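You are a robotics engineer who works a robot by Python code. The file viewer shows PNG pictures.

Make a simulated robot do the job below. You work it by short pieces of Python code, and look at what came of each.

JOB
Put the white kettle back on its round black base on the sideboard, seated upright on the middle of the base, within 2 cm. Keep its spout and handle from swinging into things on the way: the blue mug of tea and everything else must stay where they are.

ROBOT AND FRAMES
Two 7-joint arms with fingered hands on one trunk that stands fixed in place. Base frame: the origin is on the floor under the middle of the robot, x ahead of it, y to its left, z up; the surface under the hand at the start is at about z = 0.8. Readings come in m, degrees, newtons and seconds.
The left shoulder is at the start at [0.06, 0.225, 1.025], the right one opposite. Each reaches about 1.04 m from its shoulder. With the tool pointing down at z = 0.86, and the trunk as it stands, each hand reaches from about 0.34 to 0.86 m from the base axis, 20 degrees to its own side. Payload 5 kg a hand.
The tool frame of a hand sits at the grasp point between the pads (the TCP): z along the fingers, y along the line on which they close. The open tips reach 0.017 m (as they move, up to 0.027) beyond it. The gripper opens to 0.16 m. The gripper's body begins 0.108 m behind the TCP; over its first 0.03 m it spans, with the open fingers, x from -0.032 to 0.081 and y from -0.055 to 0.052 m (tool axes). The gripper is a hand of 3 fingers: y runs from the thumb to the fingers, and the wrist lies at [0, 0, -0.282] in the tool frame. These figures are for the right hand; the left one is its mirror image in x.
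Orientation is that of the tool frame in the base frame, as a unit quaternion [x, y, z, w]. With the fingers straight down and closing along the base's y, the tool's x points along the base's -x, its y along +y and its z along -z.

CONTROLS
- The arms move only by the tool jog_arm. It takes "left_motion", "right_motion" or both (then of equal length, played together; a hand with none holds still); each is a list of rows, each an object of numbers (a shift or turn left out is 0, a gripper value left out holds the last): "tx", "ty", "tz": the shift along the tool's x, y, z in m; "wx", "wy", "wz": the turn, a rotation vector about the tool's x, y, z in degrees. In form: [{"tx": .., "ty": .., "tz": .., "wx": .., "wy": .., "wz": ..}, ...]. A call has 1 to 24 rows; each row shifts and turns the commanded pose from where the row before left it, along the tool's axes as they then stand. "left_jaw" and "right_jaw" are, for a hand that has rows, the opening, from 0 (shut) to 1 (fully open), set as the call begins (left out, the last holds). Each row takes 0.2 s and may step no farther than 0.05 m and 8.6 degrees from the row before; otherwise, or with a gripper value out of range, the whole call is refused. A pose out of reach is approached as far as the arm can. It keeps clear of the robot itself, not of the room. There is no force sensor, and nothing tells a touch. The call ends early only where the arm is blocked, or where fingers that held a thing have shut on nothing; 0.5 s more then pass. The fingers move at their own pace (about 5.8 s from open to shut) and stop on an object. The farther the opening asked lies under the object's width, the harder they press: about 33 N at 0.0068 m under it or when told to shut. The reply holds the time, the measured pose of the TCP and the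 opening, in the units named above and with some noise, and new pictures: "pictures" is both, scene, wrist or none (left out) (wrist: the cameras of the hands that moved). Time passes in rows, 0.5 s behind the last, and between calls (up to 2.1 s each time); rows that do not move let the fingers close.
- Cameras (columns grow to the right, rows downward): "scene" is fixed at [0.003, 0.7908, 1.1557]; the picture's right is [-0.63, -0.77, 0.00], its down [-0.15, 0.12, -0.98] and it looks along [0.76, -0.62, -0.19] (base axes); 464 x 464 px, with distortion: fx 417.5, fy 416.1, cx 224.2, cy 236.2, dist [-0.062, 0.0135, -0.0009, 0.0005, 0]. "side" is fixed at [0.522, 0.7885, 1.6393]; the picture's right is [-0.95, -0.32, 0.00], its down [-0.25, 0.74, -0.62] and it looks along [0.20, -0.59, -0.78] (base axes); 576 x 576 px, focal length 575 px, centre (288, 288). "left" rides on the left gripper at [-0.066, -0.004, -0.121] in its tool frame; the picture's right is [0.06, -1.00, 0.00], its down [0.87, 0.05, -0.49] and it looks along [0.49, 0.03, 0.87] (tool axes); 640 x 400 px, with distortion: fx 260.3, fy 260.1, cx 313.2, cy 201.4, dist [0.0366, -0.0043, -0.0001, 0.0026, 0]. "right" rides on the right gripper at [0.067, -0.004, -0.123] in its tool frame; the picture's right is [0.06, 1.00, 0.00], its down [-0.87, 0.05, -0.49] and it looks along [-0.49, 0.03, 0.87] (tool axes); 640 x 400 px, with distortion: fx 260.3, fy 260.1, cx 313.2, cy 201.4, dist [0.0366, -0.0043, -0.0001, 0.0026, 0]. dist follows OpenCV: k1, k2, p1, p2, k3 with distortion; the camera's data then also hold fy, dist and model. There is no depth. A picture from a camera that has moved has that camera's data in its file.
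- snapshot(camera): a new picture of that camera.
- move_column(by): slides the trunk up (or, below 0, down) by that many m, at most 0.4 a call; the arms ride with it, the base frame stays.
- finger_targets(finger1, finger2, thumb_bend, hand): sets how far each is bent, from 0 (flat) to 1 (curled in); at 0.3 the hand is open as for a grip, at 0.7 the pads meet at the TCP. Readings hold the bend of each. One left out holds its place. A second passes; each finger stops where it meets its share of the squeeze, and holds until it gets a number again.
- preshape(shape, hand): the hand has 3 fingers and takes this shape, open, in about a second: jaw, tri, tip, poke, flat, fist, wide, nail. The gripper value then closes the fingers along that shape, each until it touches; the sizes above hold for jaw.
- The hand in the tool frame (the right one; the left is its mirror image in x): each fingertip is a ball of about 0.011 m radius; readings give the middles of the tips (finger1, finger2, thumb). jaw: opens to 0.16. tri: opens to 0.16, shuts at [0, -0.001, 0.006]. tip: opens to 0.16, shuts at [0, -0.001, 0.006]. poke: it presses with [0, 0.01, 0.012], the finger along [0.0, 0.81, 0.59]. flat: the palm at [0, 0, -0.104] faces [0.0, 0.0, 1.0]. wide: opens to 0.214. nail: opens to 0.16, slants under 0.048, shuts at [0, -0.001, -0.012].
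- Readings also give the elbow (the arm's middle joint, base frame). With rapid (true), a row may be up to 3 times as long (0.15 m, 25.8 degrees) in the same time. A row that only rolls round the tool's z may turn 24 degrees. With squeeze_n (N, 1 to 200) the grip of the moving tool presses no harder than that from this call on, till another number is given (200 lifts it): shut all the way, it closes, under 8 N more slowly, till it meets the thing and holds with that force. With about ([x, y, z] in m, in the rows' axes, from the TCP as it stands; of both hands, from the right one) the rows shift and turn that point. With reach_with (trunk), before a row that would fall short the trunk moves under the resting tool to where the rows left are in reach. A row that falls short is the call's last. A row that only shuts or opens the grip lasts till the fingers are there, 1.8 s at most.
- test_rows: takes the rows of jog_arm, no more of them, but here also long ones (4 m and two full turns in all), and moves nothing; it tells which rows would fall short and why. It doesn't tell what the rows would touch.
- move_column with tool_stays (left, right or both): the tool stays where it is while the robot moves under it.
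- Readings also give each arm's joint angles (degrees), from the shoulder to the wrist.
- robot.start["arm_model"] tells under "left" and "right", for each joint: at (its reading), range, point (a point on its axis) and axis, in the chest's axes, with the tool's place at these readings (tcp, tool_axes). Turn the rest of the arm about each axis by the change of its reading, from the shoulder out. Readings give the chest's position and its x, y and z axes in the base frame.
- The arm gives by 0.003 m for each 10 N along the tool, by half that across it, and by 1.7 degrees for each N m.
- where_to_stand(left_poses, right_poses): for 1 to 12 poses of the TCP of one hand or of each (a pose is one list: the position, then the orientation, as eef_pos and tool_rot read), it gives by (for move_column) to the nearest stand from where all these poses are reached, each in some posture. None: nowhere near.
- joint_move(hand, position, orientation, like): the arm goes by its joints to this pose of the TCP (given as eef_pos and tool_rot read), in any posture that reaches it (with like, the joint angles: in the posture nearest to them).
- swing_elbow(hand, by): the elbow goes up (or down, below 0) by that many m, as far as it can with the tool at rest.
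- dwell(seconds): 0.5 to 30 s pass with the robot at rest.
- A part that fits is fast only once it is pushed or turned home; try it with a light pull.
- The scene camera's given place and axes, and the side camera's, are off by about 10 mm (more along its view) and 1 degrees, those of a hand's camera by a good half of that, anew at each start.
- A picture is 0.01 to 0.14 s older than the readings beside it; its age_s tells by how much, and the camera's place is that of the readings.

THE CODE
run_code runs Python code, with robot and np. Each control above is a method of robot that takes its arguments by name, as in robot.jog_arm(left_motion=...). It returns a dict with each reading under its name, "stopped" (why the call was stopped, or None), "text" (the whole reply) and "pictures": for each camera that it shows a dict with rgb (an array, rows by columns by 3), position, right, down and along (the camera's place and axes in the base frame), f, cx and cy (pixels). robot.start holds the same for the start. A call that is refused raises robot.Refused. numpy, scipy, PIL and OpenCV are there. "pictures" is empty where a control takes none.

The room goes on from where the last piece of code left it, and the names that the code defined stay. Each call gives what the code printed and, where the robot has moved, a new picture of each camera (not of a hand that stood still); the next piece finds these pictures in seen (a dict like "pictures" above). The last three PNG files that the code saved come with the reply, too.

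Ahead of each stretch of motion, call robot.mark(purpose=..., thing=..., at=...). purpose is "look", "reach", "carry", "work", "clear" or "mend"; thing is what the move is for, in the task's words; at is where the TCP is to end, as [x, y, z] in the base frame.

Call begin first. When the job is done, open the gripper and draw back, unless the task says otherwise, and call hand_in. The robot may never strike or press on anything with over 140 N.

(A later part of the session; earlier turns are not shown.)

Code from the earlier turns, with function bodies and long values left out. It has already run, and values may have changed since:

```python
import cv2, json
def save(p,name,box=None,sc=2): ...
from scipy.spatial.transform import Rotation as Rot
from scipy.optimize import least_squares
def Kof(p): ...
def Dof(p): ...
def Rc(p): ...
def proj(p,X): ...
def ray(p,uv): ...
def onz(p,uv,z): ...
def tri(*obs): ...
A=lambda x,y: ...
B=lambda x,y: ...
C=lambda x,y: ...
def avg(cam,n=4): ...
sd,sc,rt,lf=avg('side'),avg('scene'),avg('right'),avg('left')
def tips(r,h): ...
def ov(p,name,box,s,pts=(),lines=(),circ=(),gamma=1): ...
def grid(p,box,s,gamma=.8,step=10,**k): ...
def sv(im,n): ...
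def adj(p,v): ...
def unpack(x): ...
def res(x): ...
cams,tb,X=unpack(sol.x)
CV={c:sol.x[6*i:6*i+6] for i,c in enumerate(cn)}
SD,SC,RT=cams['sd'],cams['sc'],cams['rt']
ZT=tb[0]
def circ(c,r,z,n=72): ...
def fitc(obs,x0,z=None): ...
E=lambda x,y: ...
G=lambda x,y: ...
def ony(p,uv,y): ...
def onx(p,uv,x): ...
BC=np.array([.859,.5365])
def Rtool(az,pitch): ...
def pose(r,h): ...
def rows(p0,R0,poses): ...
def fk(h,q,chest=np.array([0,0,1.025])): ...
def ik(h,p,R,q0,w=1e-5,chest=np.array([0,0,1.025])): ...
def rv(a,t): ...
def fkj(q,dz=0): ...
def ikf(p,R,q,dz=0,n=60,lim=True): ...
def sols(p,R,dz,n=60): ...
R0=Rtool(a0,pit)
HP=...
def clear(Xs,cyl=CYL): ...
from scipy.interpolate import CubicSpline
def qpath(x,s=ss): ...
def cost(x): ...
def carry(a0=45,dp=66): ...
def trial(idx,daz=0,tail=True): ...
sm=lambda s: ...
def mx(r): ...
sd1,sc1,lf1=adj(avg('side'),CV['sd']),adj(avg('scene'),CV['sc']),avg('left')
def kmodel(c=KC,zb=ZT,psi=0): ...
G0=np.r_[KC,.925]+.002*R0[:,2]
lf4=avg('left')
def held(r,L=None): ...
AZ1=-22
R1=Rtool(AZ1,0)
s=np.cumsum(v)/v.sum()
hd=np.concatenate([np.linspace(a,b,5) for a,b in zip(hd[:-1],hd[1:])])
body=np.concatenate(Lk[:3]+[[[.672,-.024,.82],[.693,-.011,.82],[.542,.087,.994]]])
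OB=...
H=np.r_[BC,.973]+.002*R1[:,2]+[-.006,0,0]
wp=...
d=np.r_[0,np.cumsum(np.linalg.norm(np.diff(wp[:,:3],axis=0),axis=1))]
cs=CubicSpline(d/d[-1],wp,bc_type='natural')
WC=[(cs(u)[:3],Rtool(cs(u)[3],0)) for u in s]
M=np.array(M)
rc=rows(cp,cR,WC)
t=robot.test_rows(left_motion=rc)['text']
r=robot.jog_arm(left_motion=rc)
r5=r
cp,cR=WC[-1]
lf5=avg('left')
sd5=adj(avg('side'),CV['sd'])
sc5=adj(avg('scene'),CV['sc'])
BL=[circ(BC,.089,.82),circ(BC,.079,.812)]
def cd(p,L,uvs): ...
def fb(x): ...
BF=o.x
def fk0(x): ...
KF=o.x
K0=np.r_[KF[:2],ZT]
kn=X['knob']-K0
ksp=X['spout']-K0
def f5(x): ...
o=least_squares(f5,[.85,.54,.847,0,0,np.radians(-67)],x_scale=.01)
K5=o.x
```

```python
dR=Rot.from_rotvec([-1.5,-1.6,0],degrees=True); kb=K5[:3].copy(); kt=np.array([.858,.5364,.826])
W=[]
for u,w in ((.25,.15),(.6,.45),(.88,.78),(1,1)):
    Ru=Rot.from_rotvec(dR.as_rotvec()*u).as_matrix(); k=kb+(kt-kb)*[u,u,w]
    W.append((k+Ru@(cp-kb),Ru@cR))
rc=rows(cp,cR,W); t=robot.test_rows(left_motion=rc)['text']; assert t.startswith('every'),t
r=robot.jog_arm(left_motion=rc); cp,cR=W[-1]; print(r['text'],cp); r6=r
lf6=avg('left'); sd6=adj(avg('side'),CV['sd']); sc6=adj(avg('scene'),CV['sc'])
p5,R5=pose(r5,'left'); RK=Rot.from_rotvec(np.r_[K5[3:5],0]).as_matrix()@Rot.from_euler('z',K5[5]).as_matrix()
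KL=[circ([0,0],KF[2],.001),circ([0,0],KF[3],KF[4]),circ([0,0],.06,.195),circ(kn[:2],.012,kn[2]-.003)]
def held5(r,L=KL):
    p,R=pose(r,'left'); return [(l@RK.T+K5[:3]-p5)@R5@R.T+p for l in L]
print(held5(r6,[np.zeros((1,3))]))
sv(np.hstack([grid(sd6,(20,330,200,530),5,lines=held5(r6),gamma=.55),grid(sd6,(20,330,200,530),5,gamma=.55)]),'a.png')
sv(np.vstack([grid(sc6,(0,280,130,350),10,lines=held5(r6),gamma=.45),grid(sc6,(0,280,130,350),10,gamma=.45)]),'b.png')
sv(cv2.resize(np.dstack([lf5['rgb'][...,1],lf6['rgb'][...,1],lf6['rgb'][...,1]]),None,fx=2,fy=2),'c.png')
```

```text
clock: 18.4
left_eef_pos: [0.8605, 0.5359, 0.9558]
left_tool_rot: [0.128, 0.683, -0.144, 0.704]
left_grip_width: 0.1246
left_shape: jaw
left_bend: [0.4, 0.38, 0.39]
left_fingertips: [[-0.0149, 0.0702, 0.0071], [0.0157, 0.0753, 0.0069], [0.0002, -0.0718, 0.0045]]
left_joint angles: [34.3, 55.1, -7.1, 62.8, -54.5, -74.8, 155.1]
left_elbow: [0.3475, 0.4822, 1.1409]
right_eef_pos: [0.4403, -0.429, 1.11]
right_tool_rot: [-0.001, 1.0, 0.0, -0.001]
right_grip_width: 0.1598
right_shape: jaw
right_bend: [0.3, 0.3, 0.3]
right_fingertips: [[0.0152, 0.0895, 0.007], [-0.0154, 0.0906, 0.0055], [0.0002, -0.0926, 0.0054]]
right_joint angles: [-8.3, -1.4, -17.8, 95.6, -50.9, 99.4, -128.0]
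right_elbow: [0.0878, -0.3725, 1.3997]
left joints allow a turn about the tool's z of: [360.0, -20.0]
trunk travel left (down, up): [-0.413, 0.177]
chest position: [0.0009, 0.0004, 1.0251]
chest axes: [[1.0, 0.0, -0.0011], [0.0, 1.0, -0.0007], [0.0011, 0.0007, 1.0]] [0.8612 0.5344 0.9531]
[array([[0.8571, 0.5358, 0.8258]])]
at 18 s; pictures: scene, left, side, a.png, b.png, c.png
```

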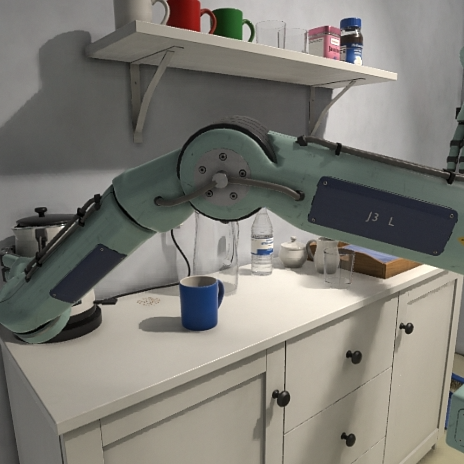

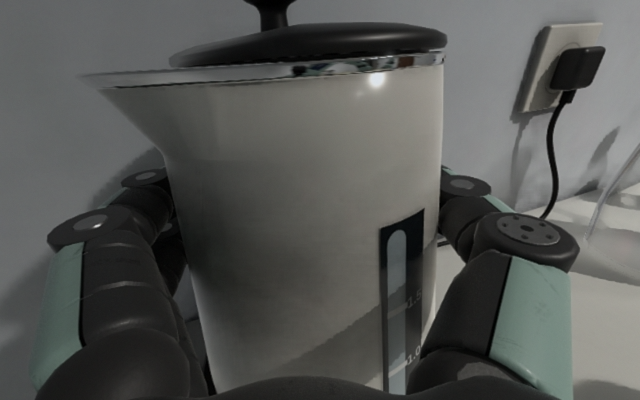

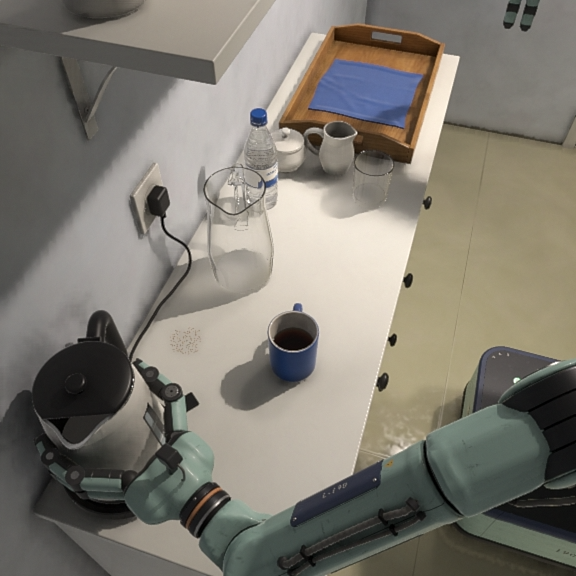

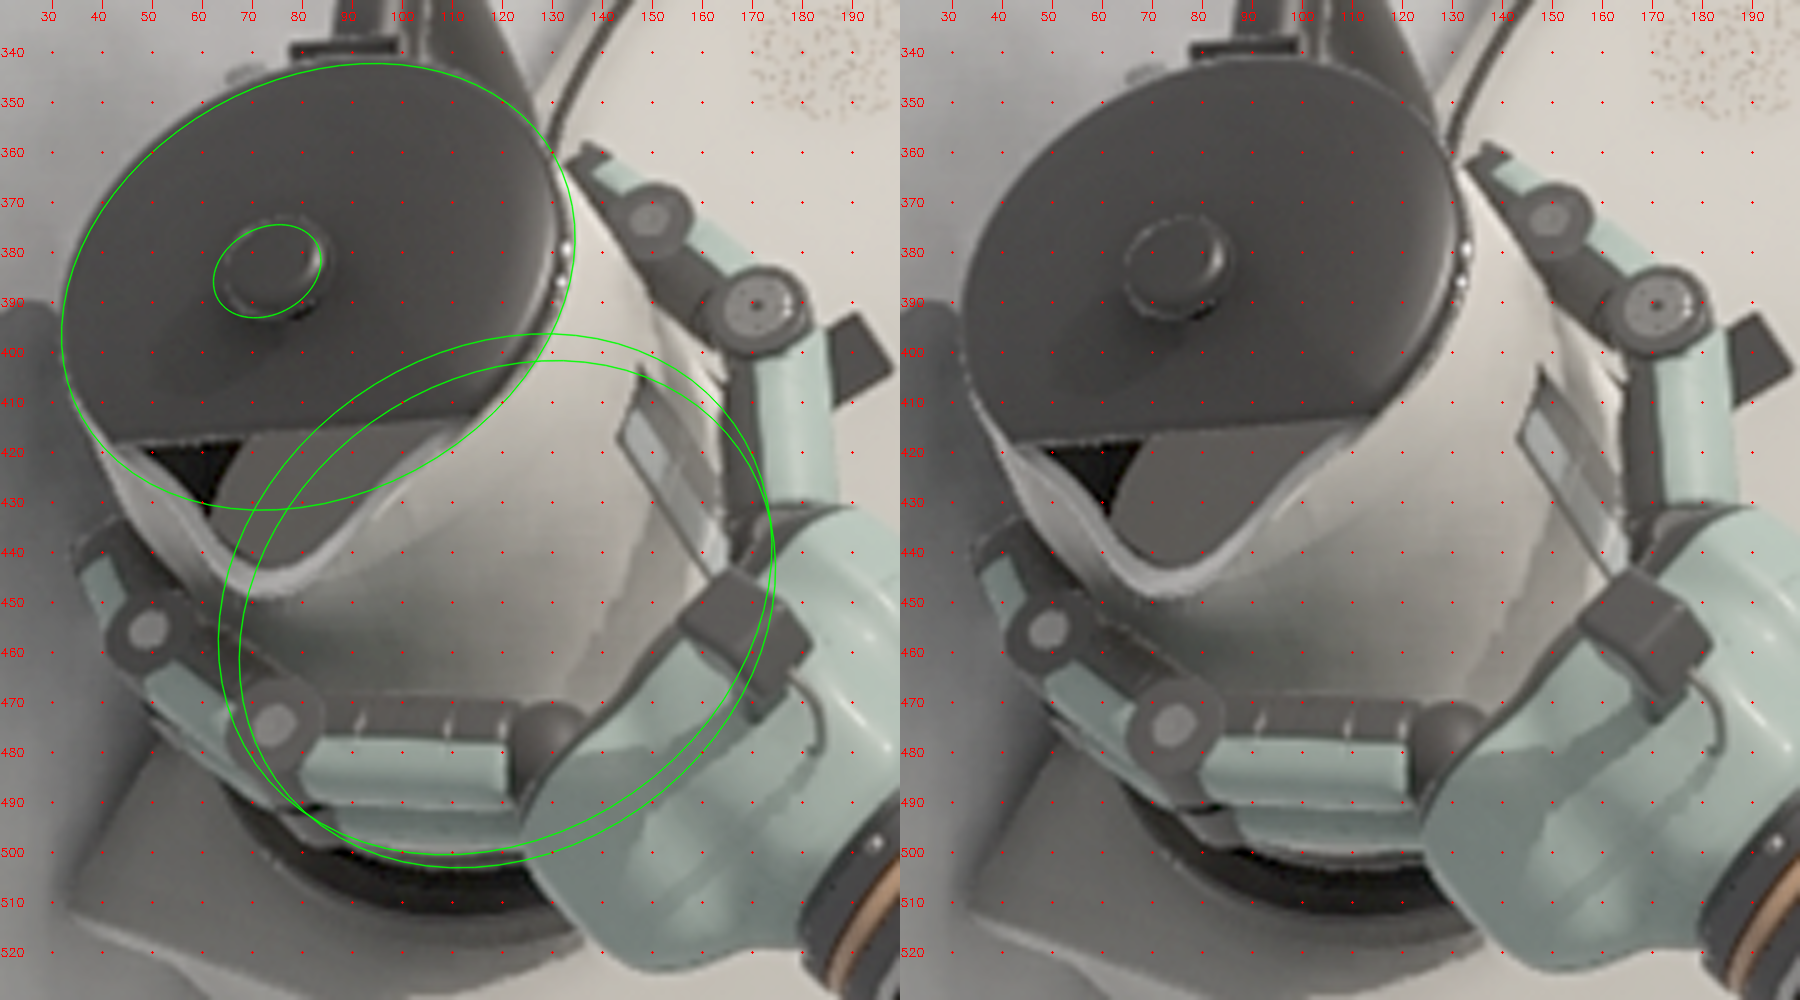

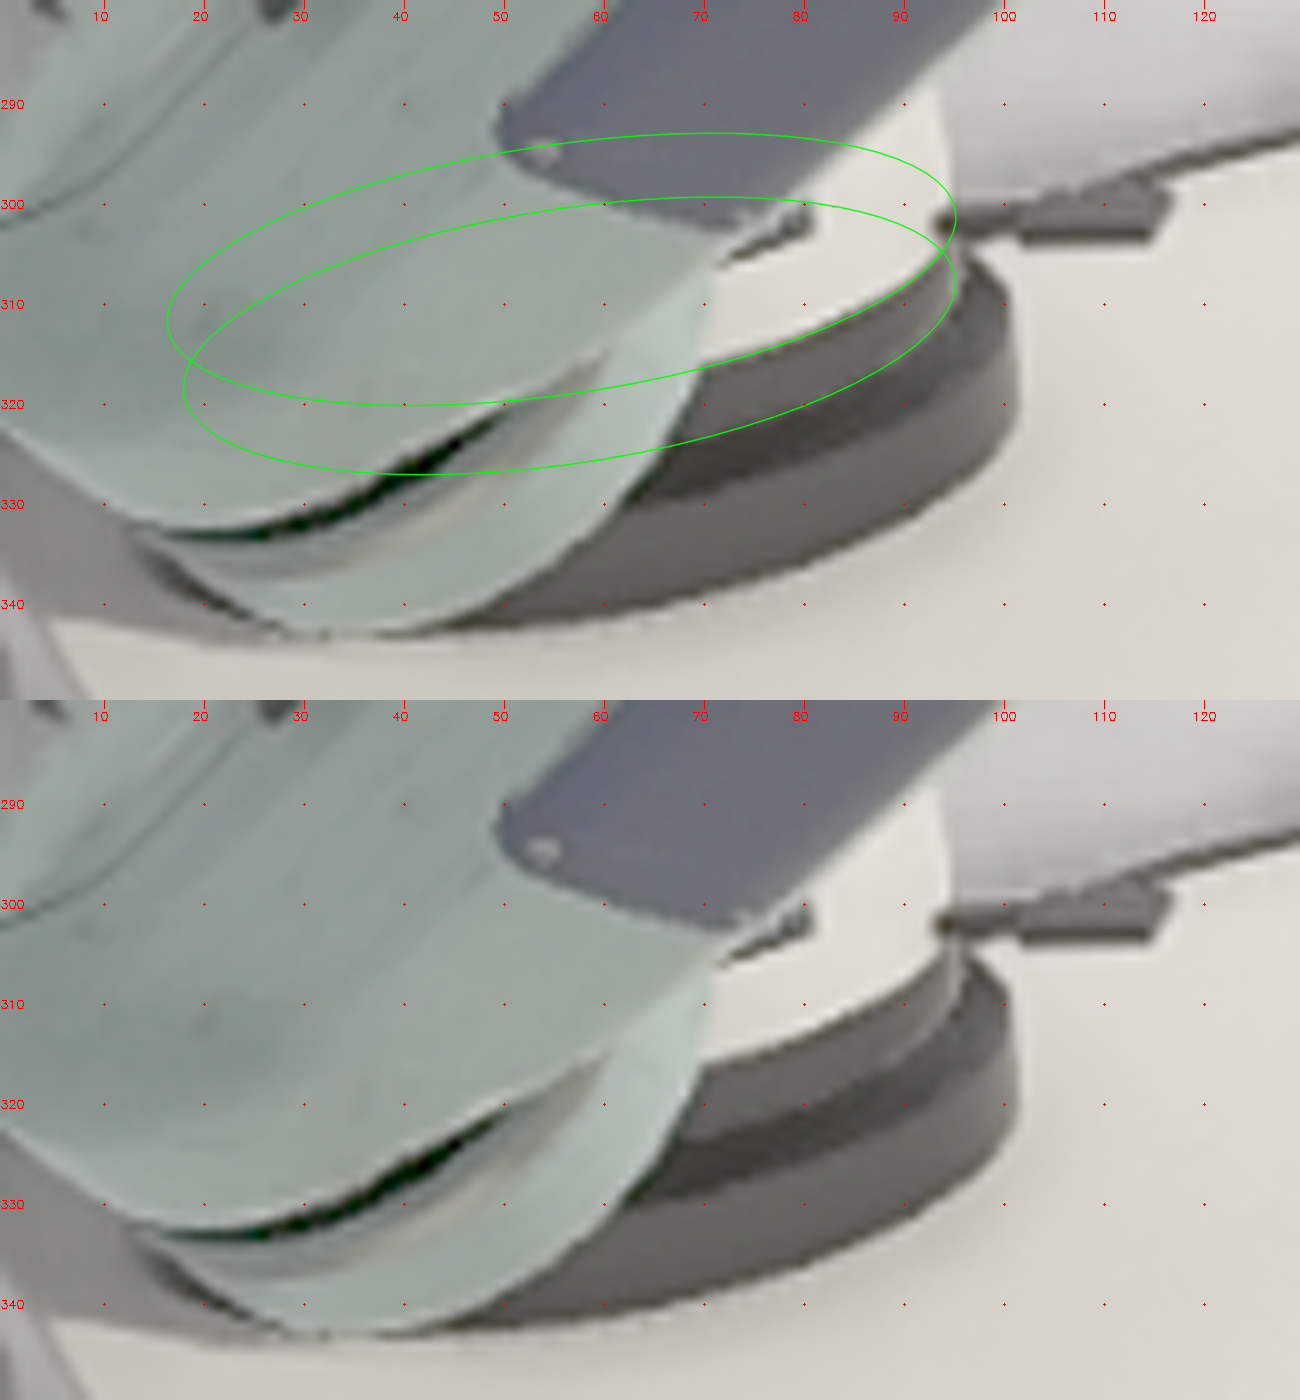

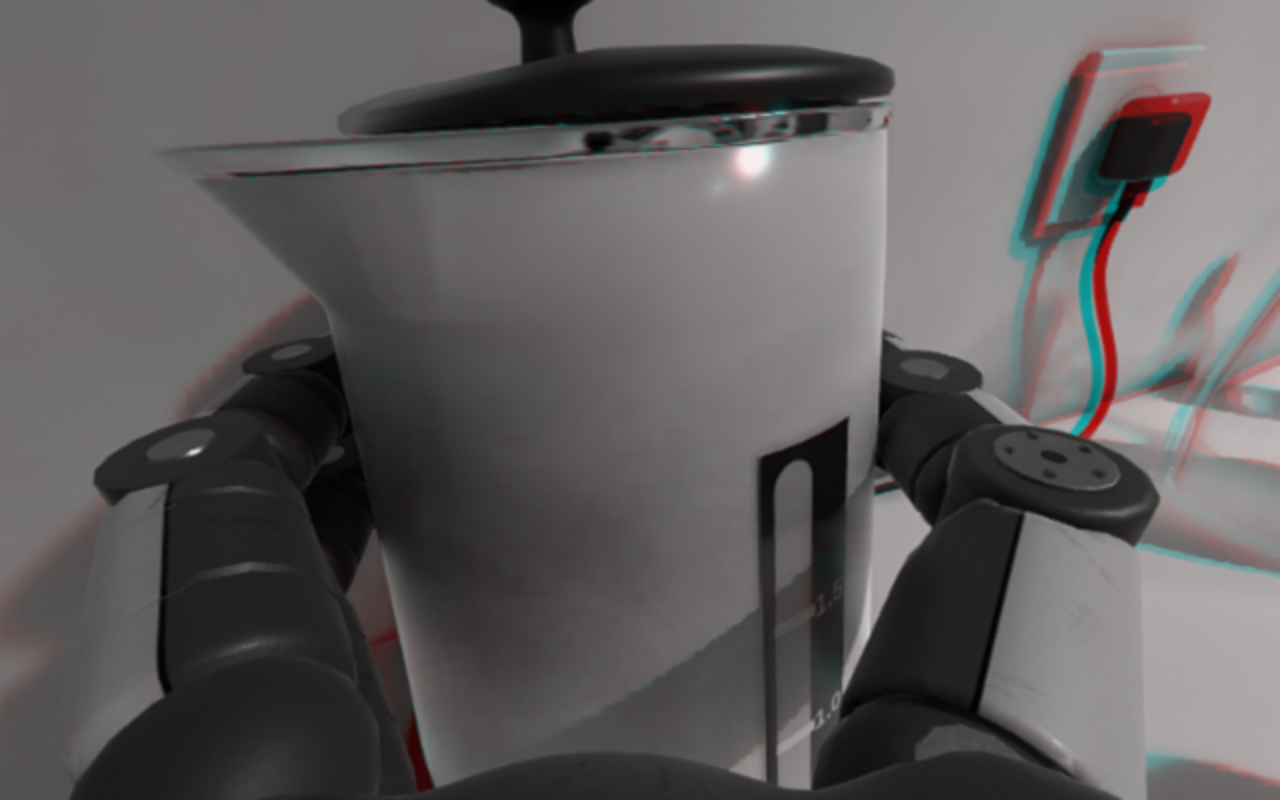

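```python
dv=np.array([.0007,.0004,-.0155])
W=[(cp+dv*u,cR) for u in (.3,.58,.8,.92,1)]
r=robot.jog_arm(left_motion=rows(cp,cR,W)); cp,cR=W[-1]; print(r['text'],cp,r['stopped']); r7=r
lf7=avg('left'); sd7=adj(avg('side'),CV['sd']); sc7=adj(avg('scene'),CV['sc'])
print(held5(r7,[np.zeros((1,3))]))
sv(np.hstack([grid(sd7,(20,330,200,530),5,lines=held5(r7),gamma=.55),grid(sd7,(20,330,200,530),5,gamma=.55)]),'a.png')
sv(np.vstack([grid(sc7,(0,280,130,350),10,lines=held5(r7),gamma=.45),grid(sc7,(0,280,130,350),10,gamma=.45)]),'b.png')
sv(cv2.resize(np.dstack([lf6['rgb'][...,1],lf7['rgb'][...,1],lf7['rgb'][...,1]]),None,fx=2,fy=2),'c.png')
```

```text
clock: 19.5
left_eef_pos: [0.8619, 0.5351, 0.9429]
left_tool_rot: [0.129, 0.682, -0.141, 0.706]
left_grip_width: 0.1246
left_shape: jaw
left_bend: [0.4, 0.38, 0.39]
left_fingertips: [[-0.0149, 0.0702, 0.0071], [0.0157, 0.0753, 0.0069], [0.0002, -0.0718, 0.0045]]
left_joint angles: [34.8, 56.6, -6.8, 61.8, -54.3, -75.2, 154.3]
left_elbow: [0.3485, 0.482, 1.1309]
right_eef_pos: [0.4399, -0.4293, 1.1101]
right_tool_rot: [-0.001, 1.0, 0.0, 0.0]
right_grip_width: 0.1598
right_shape: jaw
right_bend: [0.3, 0.3, 0.3]
right_fingertips: [[0.0152, 0.0895, 0.007], [-0.0154, 0.0906, 0.0055], [0.0002, -0.0926, 0.0054]]
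right_joint angles: [-8.3, -1.4, -17.8, 95.6, -50.9, 99.4, -128.0]
right_elbow: [0.0878, -0.3725, 1.3997]
left joints allow a turn about the tool's z of: [360.0, -20.0]
trunk travel left (down, up): [-0.413, 0.177]
chest position: [0.0004, 0.0001, 1.0253]
chest axes: [[1.0, 0.0, -0.0007], [0.0, 1.0, -0.0004], [0.0007, 0.0004, 1.0]] [0.8619 0.5348 0.9376] None
[array([[0.8592, 0.5356, 0.8129]])]
at 20 s; pictures: scene, left, side, a.png, b.png, c.png
```

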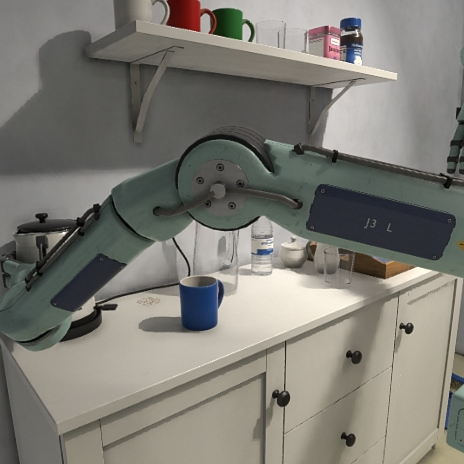

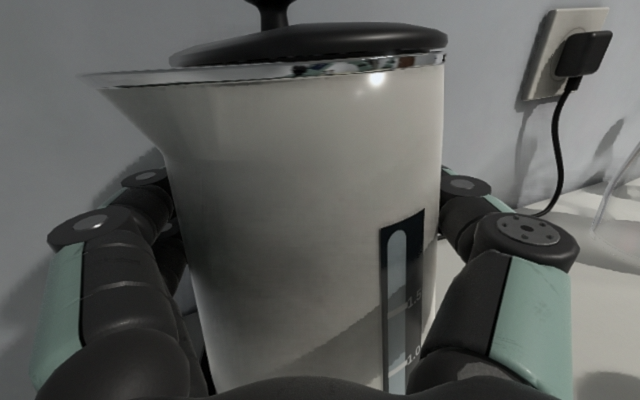

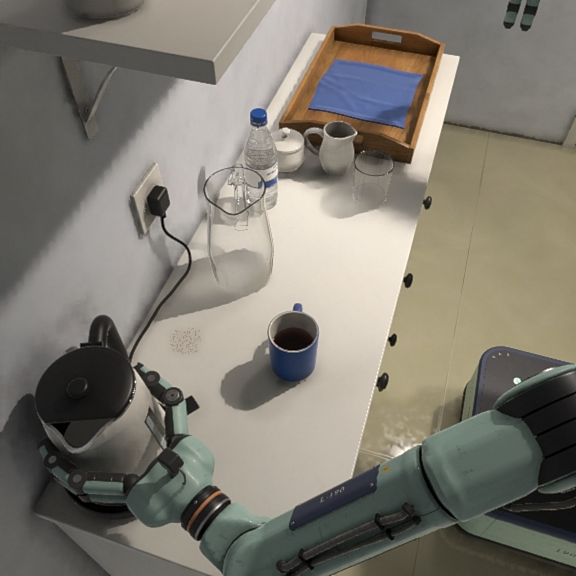

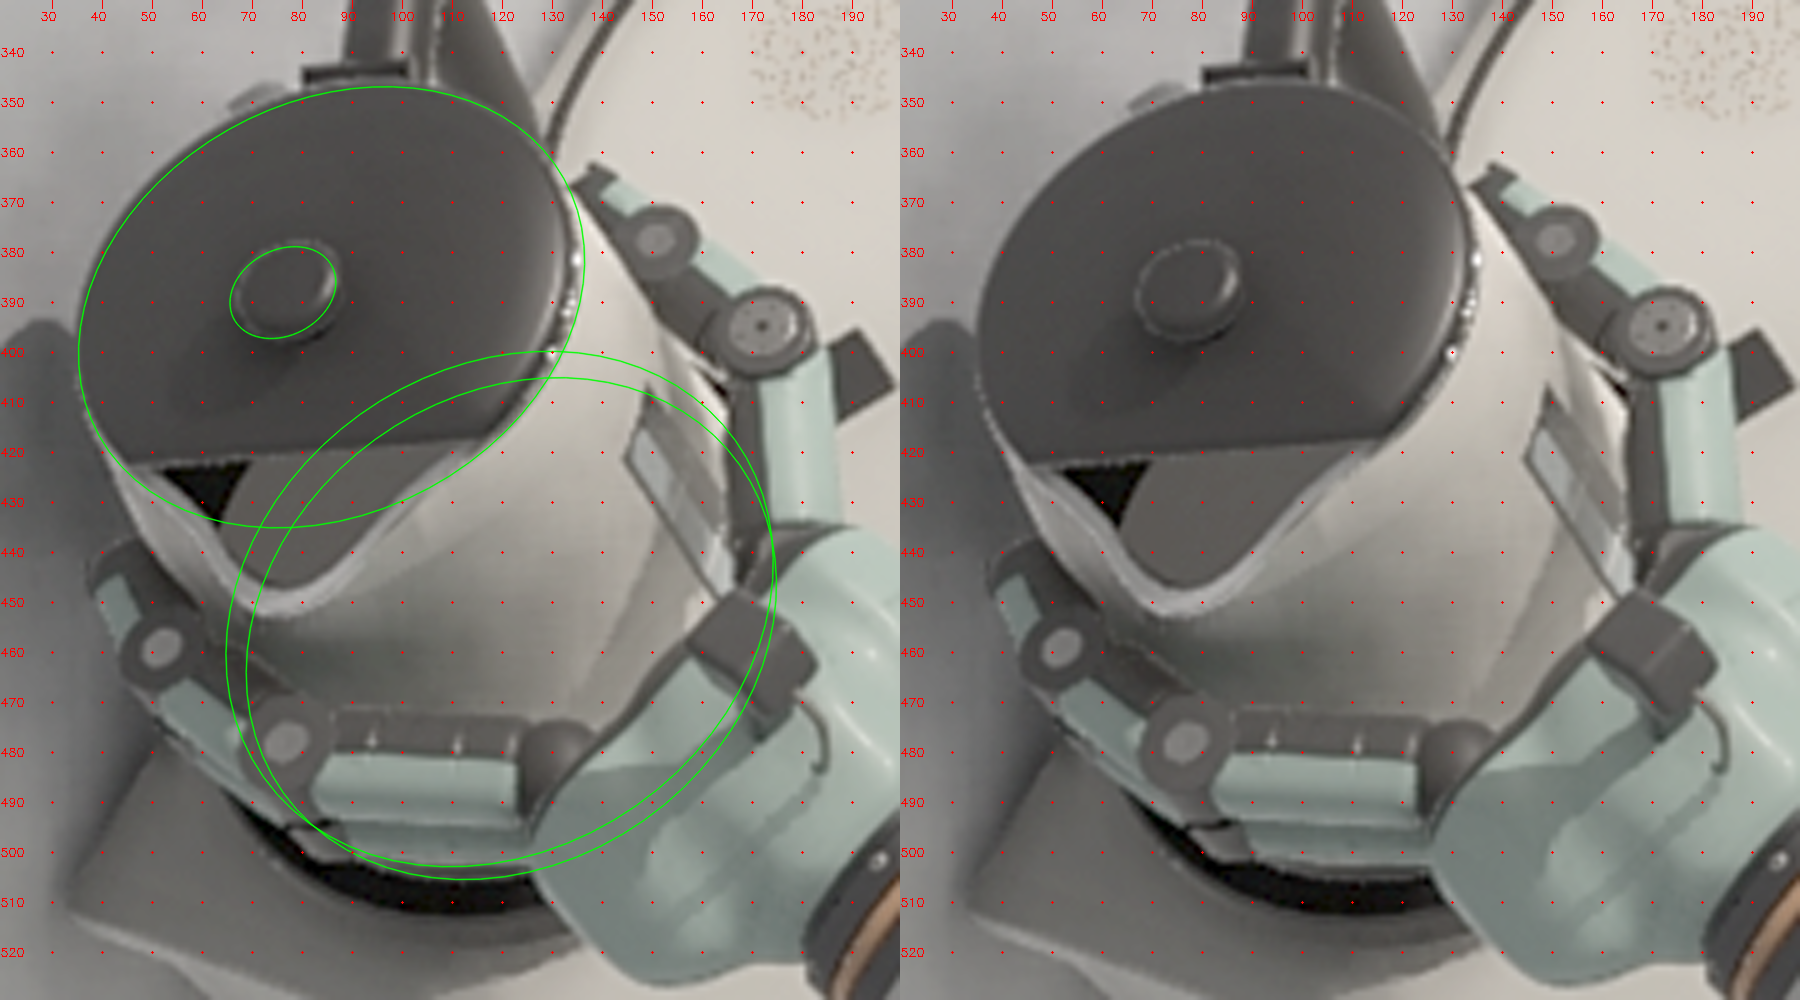

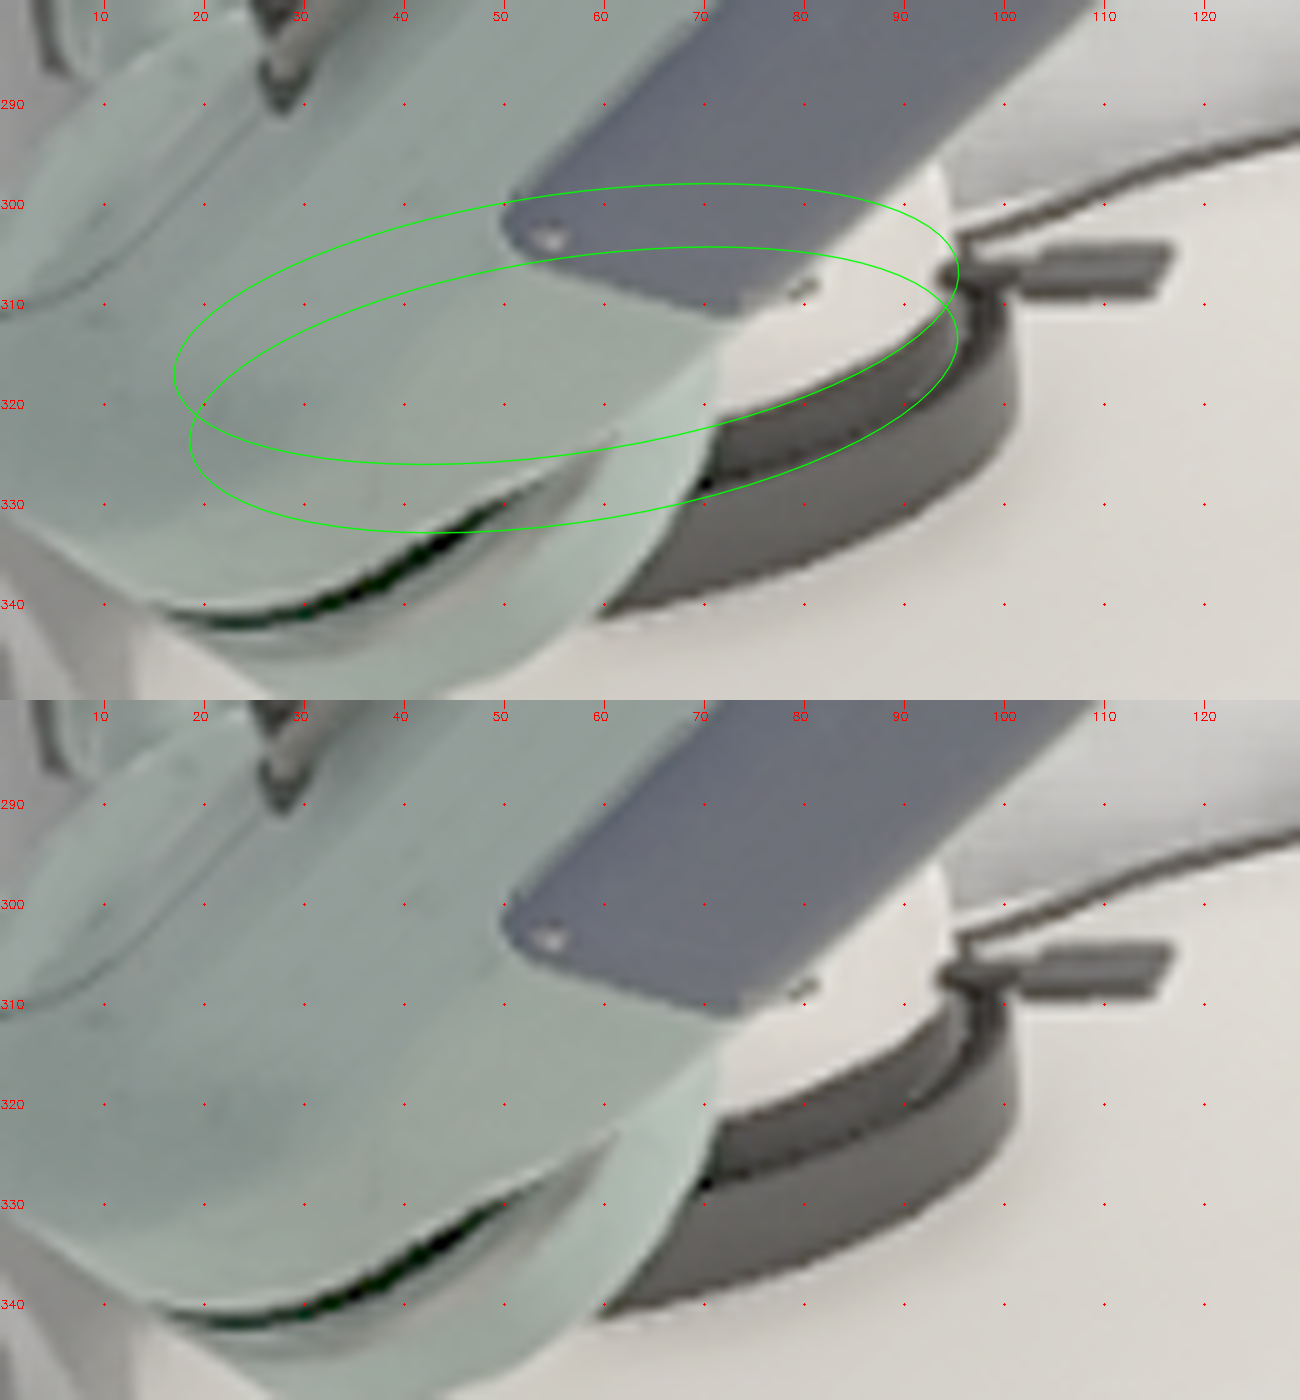

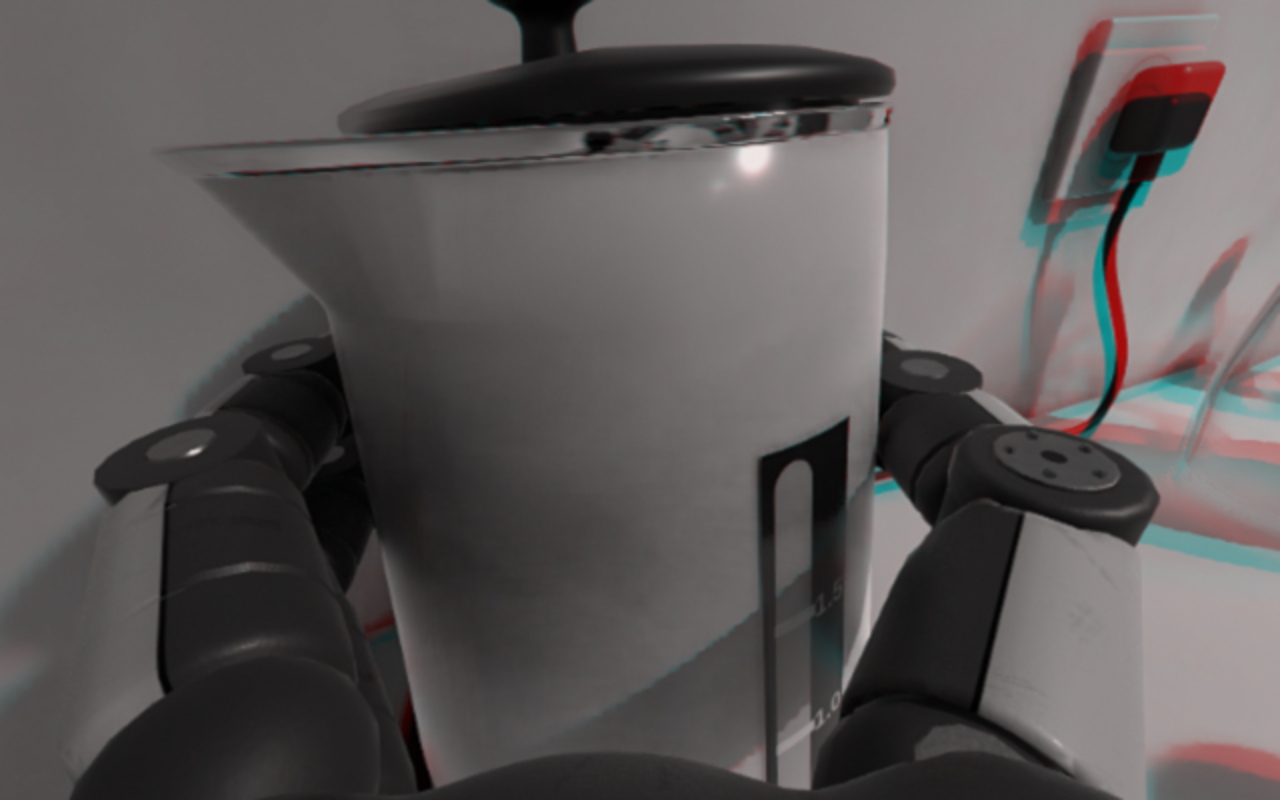

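```python
print('left wall',onz(lf,[(200,150),(170,40)],0))
zb=R1[:,2]
W=[(cp-zb*a+[0,0,h],cR) for a,h in ((.008,0),(.026,.001),(.052,.003),(.084,.008),(.117,.02),(.147,.036),(.169,.051),(.18,.06))]
rc=rows(cp,cR,W); t=robot.test_rows(left_motion=rc)['text']; assert t.startswith('every'),t
robot.mark(purpose='clear',thing='white kettle',at=[float(v) for v in W[-1][0]])
r=robot.jog_arm(left_motion=[{'tz':0}],left_jaw=1.0); print(r['left_grip_width'],r['left_fingertips'],r['left_eef_pos'],r['stopped'])
assert r['left_grip_width']>.152
r=robot.jog_arm(left_motion=rc); cp,cR=W[-1]; print(r['text'],r['stopped']); r8=r
lf8=avg('left'); sd8=adj(avg('side'),CV['sd']); sc8=adj(avg('scene'),CV['sc'])
Rz=Rot.from_euler('z',K5[5]).as_matrix(); ideal=[l@Rz.T+[BF[0],BF[1],BF[5]] for l in KL]
sv(np.hstack([grid(sd8,(20,310,210,530),4,lines=ideal,gamma=.55),grid(sd8,(20,310,210,530),4,gamma=.55)]),'a.png')
sv(np.hstack([grid(sc8,(0,200,130,350),6,lines=ideal,gamma=.5),grid(sc8,(0,200,130,350),6,gamma=.5)]),'b.png')
sv(cv2.resize(np.dstack([sd['rgb'][...,1],sd8['rgb'][...,1],sd8['rgb'][...,1]]),None,fx=2,fy=2),'c.png')
```

```text
left wall [[0.1186 1.0201 0.    ]
 [0.5432 1.011  0.    ]]
0.16 [[-0.015, 0.0903, 0.0058], [0.0147, 0.0914, 0.0067], [0.0005, -0.0924, 0.0044]] [0.8618, 0.5353, 0.9403] None
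clock: 23.7
left_eef_pos: [0.6936, 0.6042, 1.0005]
left_tool_rot: [0.129, 0.682, -0.141, 0.706]
left_grip_width: 0.16
left_shape: jaw
left_bend: [0.3, 0.3, 0.29]
left_fingertips: [[-0.015, 0.0903, 0.0058], [0.0147, 0.0914, 0.0067], [0.0005, -0.0924, 0.0044]]
left_joint angles: [46.2, 38.5, -8.0, 84.3, -54.9, -90.8, 156.8]
left_elbow: [0.252, 0.5153, 1.2295]
right_eef_pos: [0.4391, -0.4299, 1.1108]
right_tool_rot: [-0.001, 1.0, 0.0, 0.0]
right_grip_width: 0.1598
right_shape: jaw
right_bend: [0.3, 0.3, 0.3]
right_fingertips: [[0.0152, 0.0895, 0.007], [-0.0154, 0.0906, 0.0055], [0.0002, -0.0926, 0.0054]]
right_joint angles: [-8.3, -1.4, -17.8, 95.5, -51.0, 99.6, -128.1]
right_elbow: [0.0882, -0.3731, 1.3997]
left joints allow a turn about the tool's z of: [360.0, -20.0]
trunk travel left (down, up): [-0.413, 0.177]
chest position: [-0.0002, 0.0005, 1.0251]
chest axes: [[1.0, -0.0001, 0.0002], [0.0001, 1.0, -0.0001], [-0.0002, 0.0001, 1.0]] None
at 24 s; pictures: scene, left, side, a.png, b.png, c.png
```

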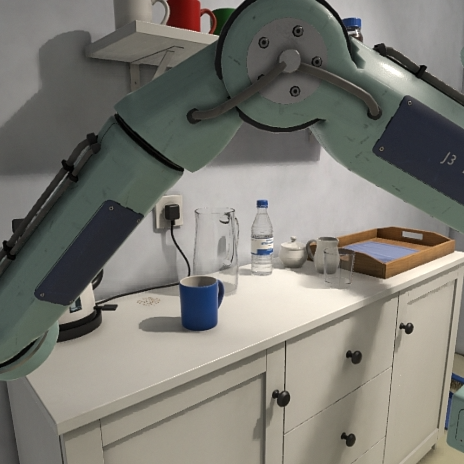

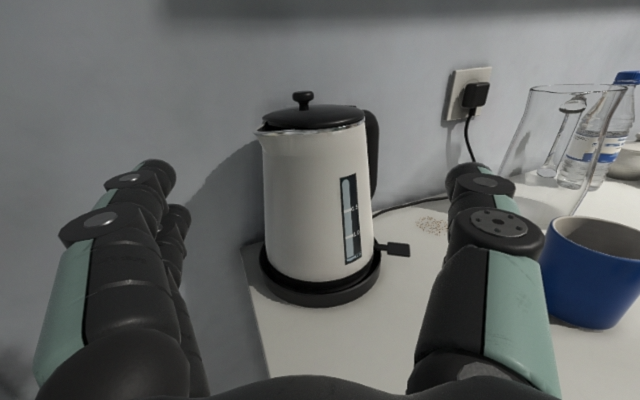

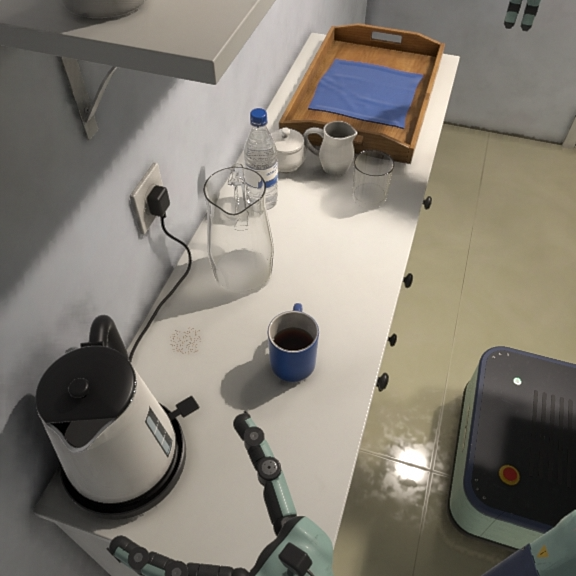

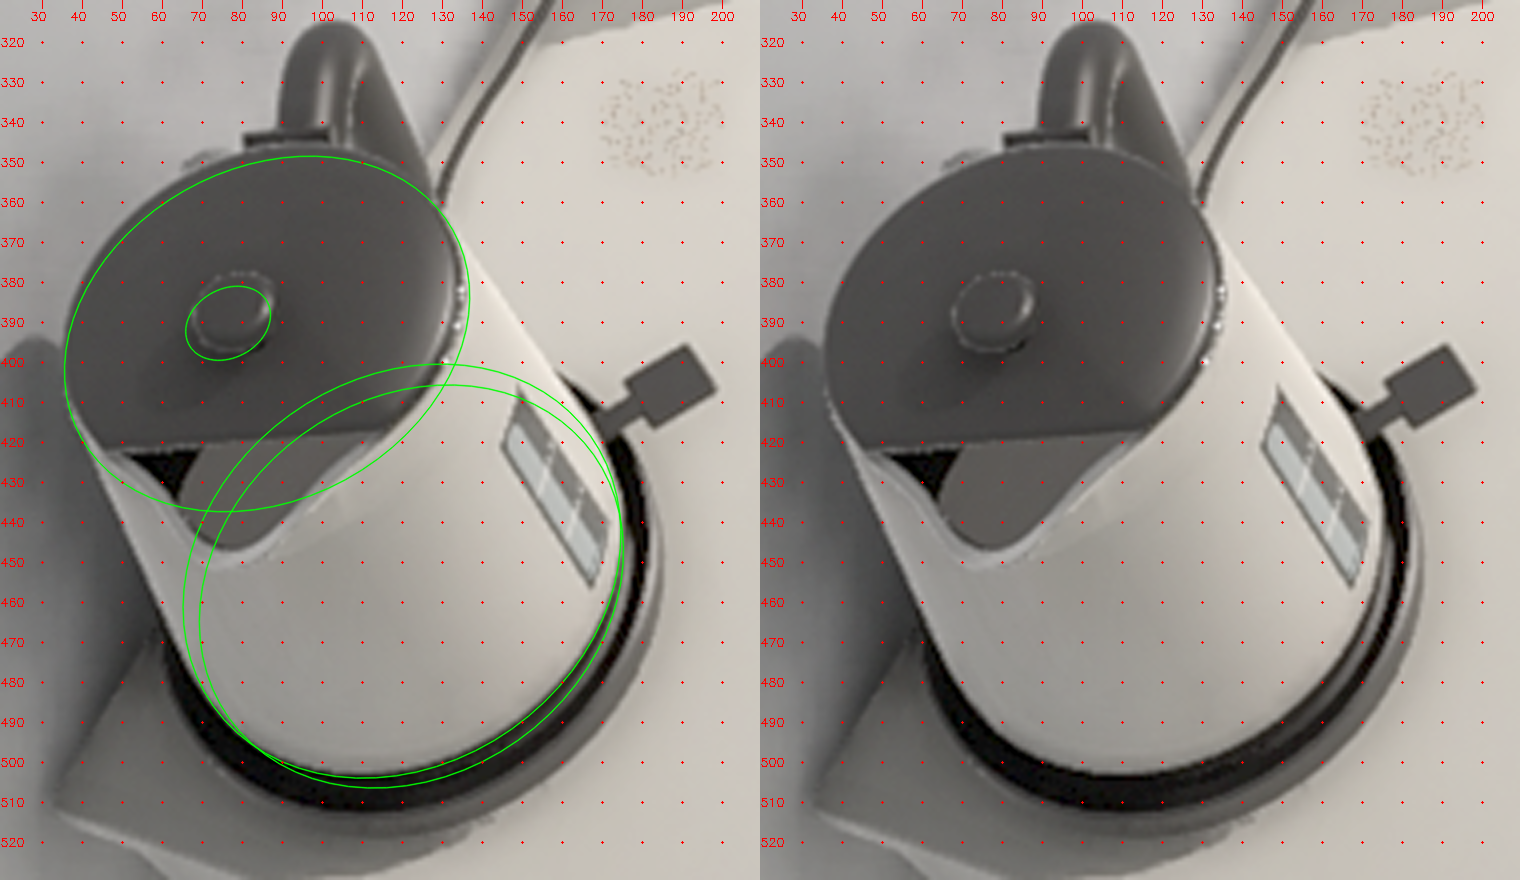

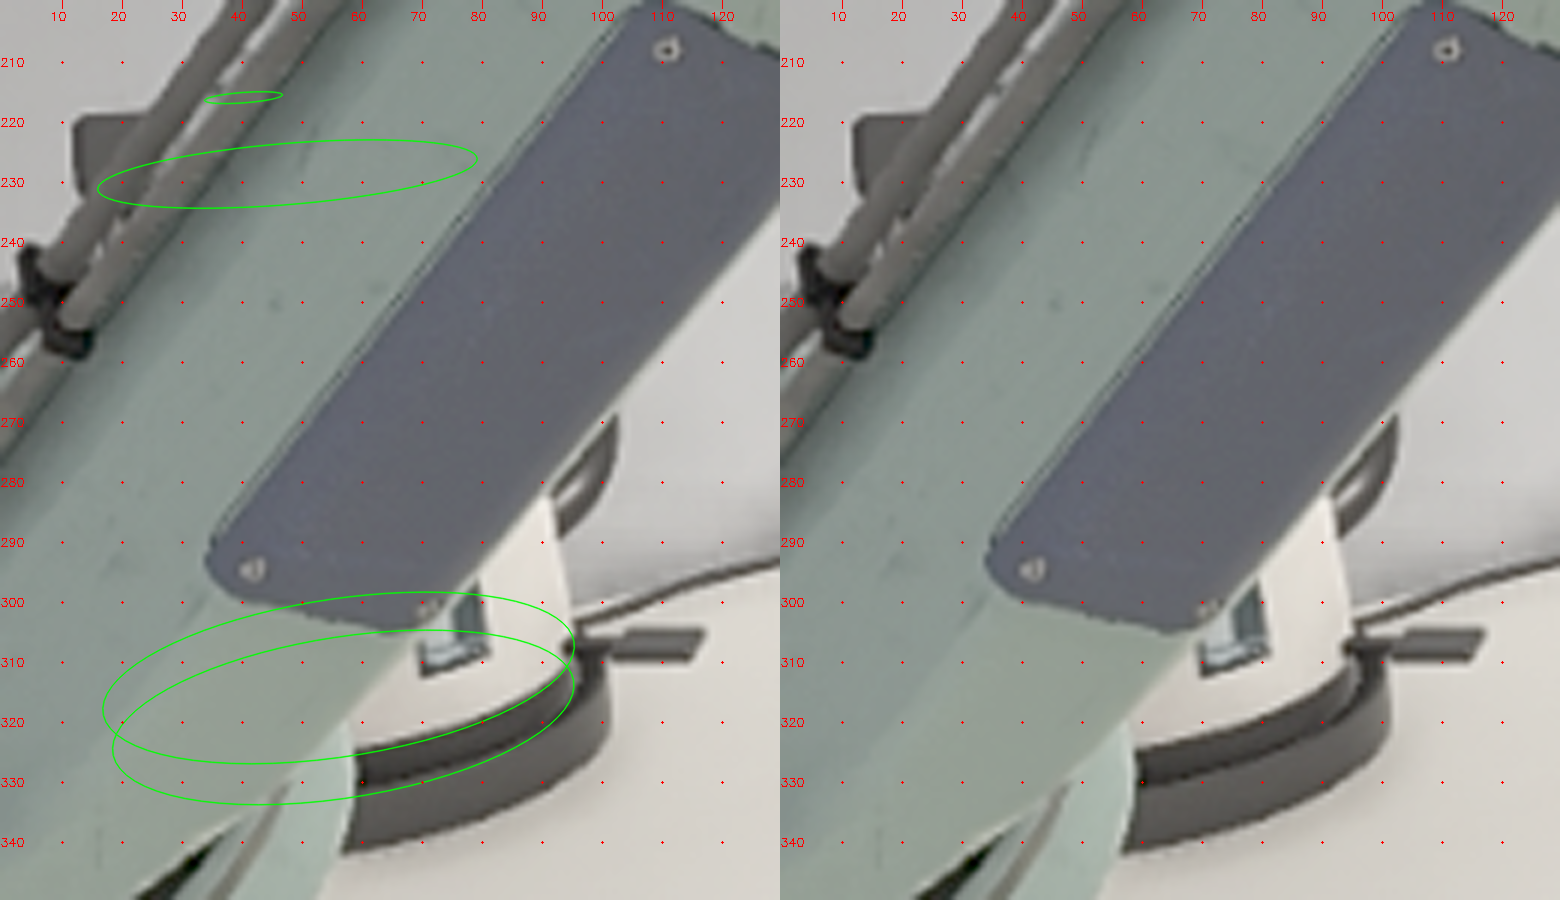

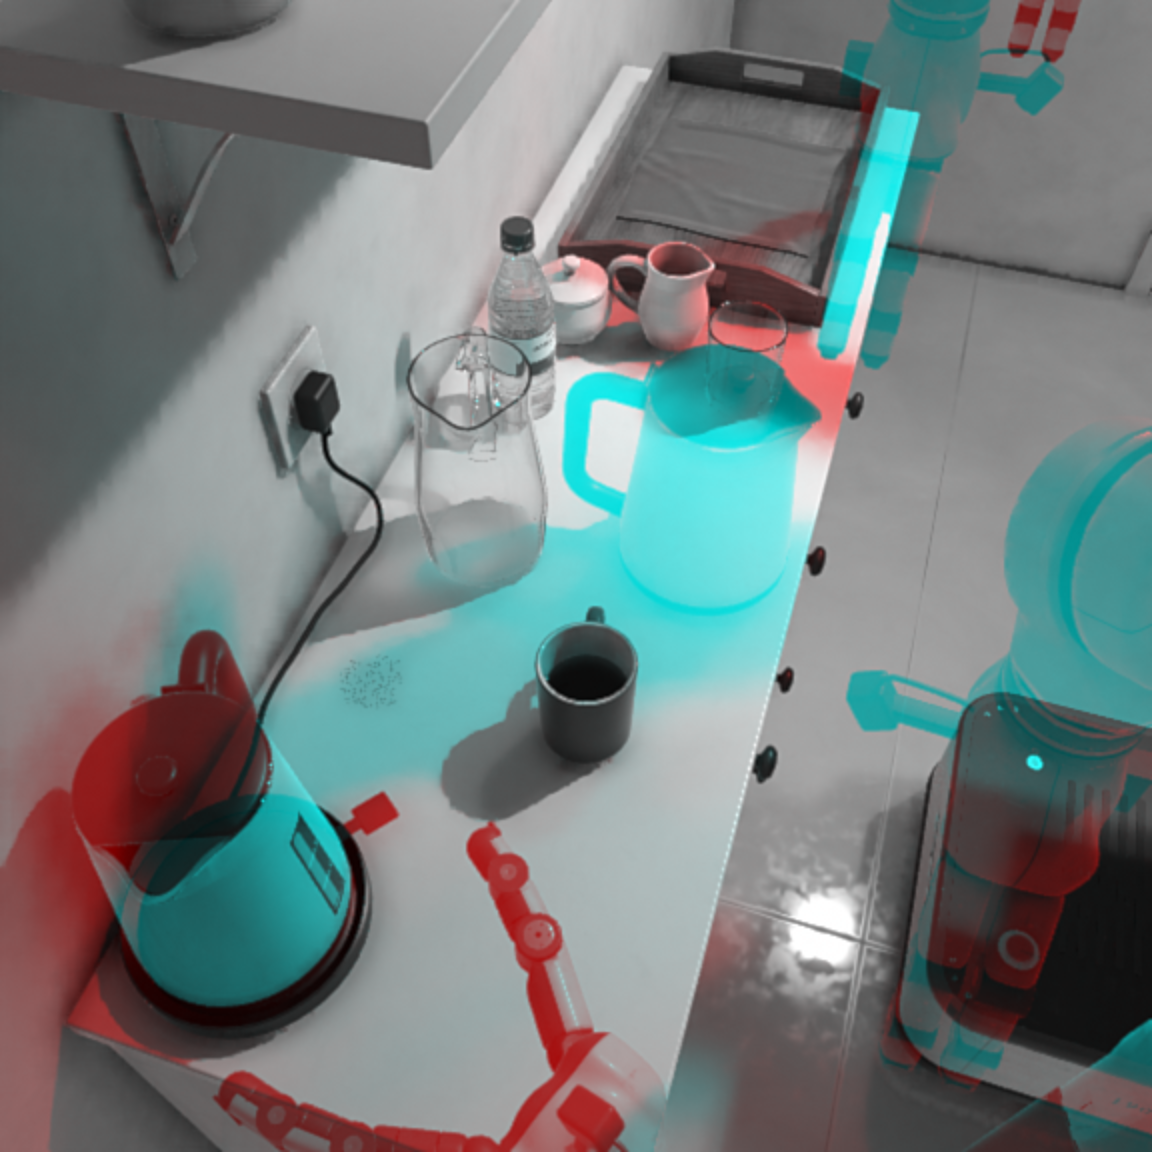

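Request:
hand_in()

```text
Handed in.
```

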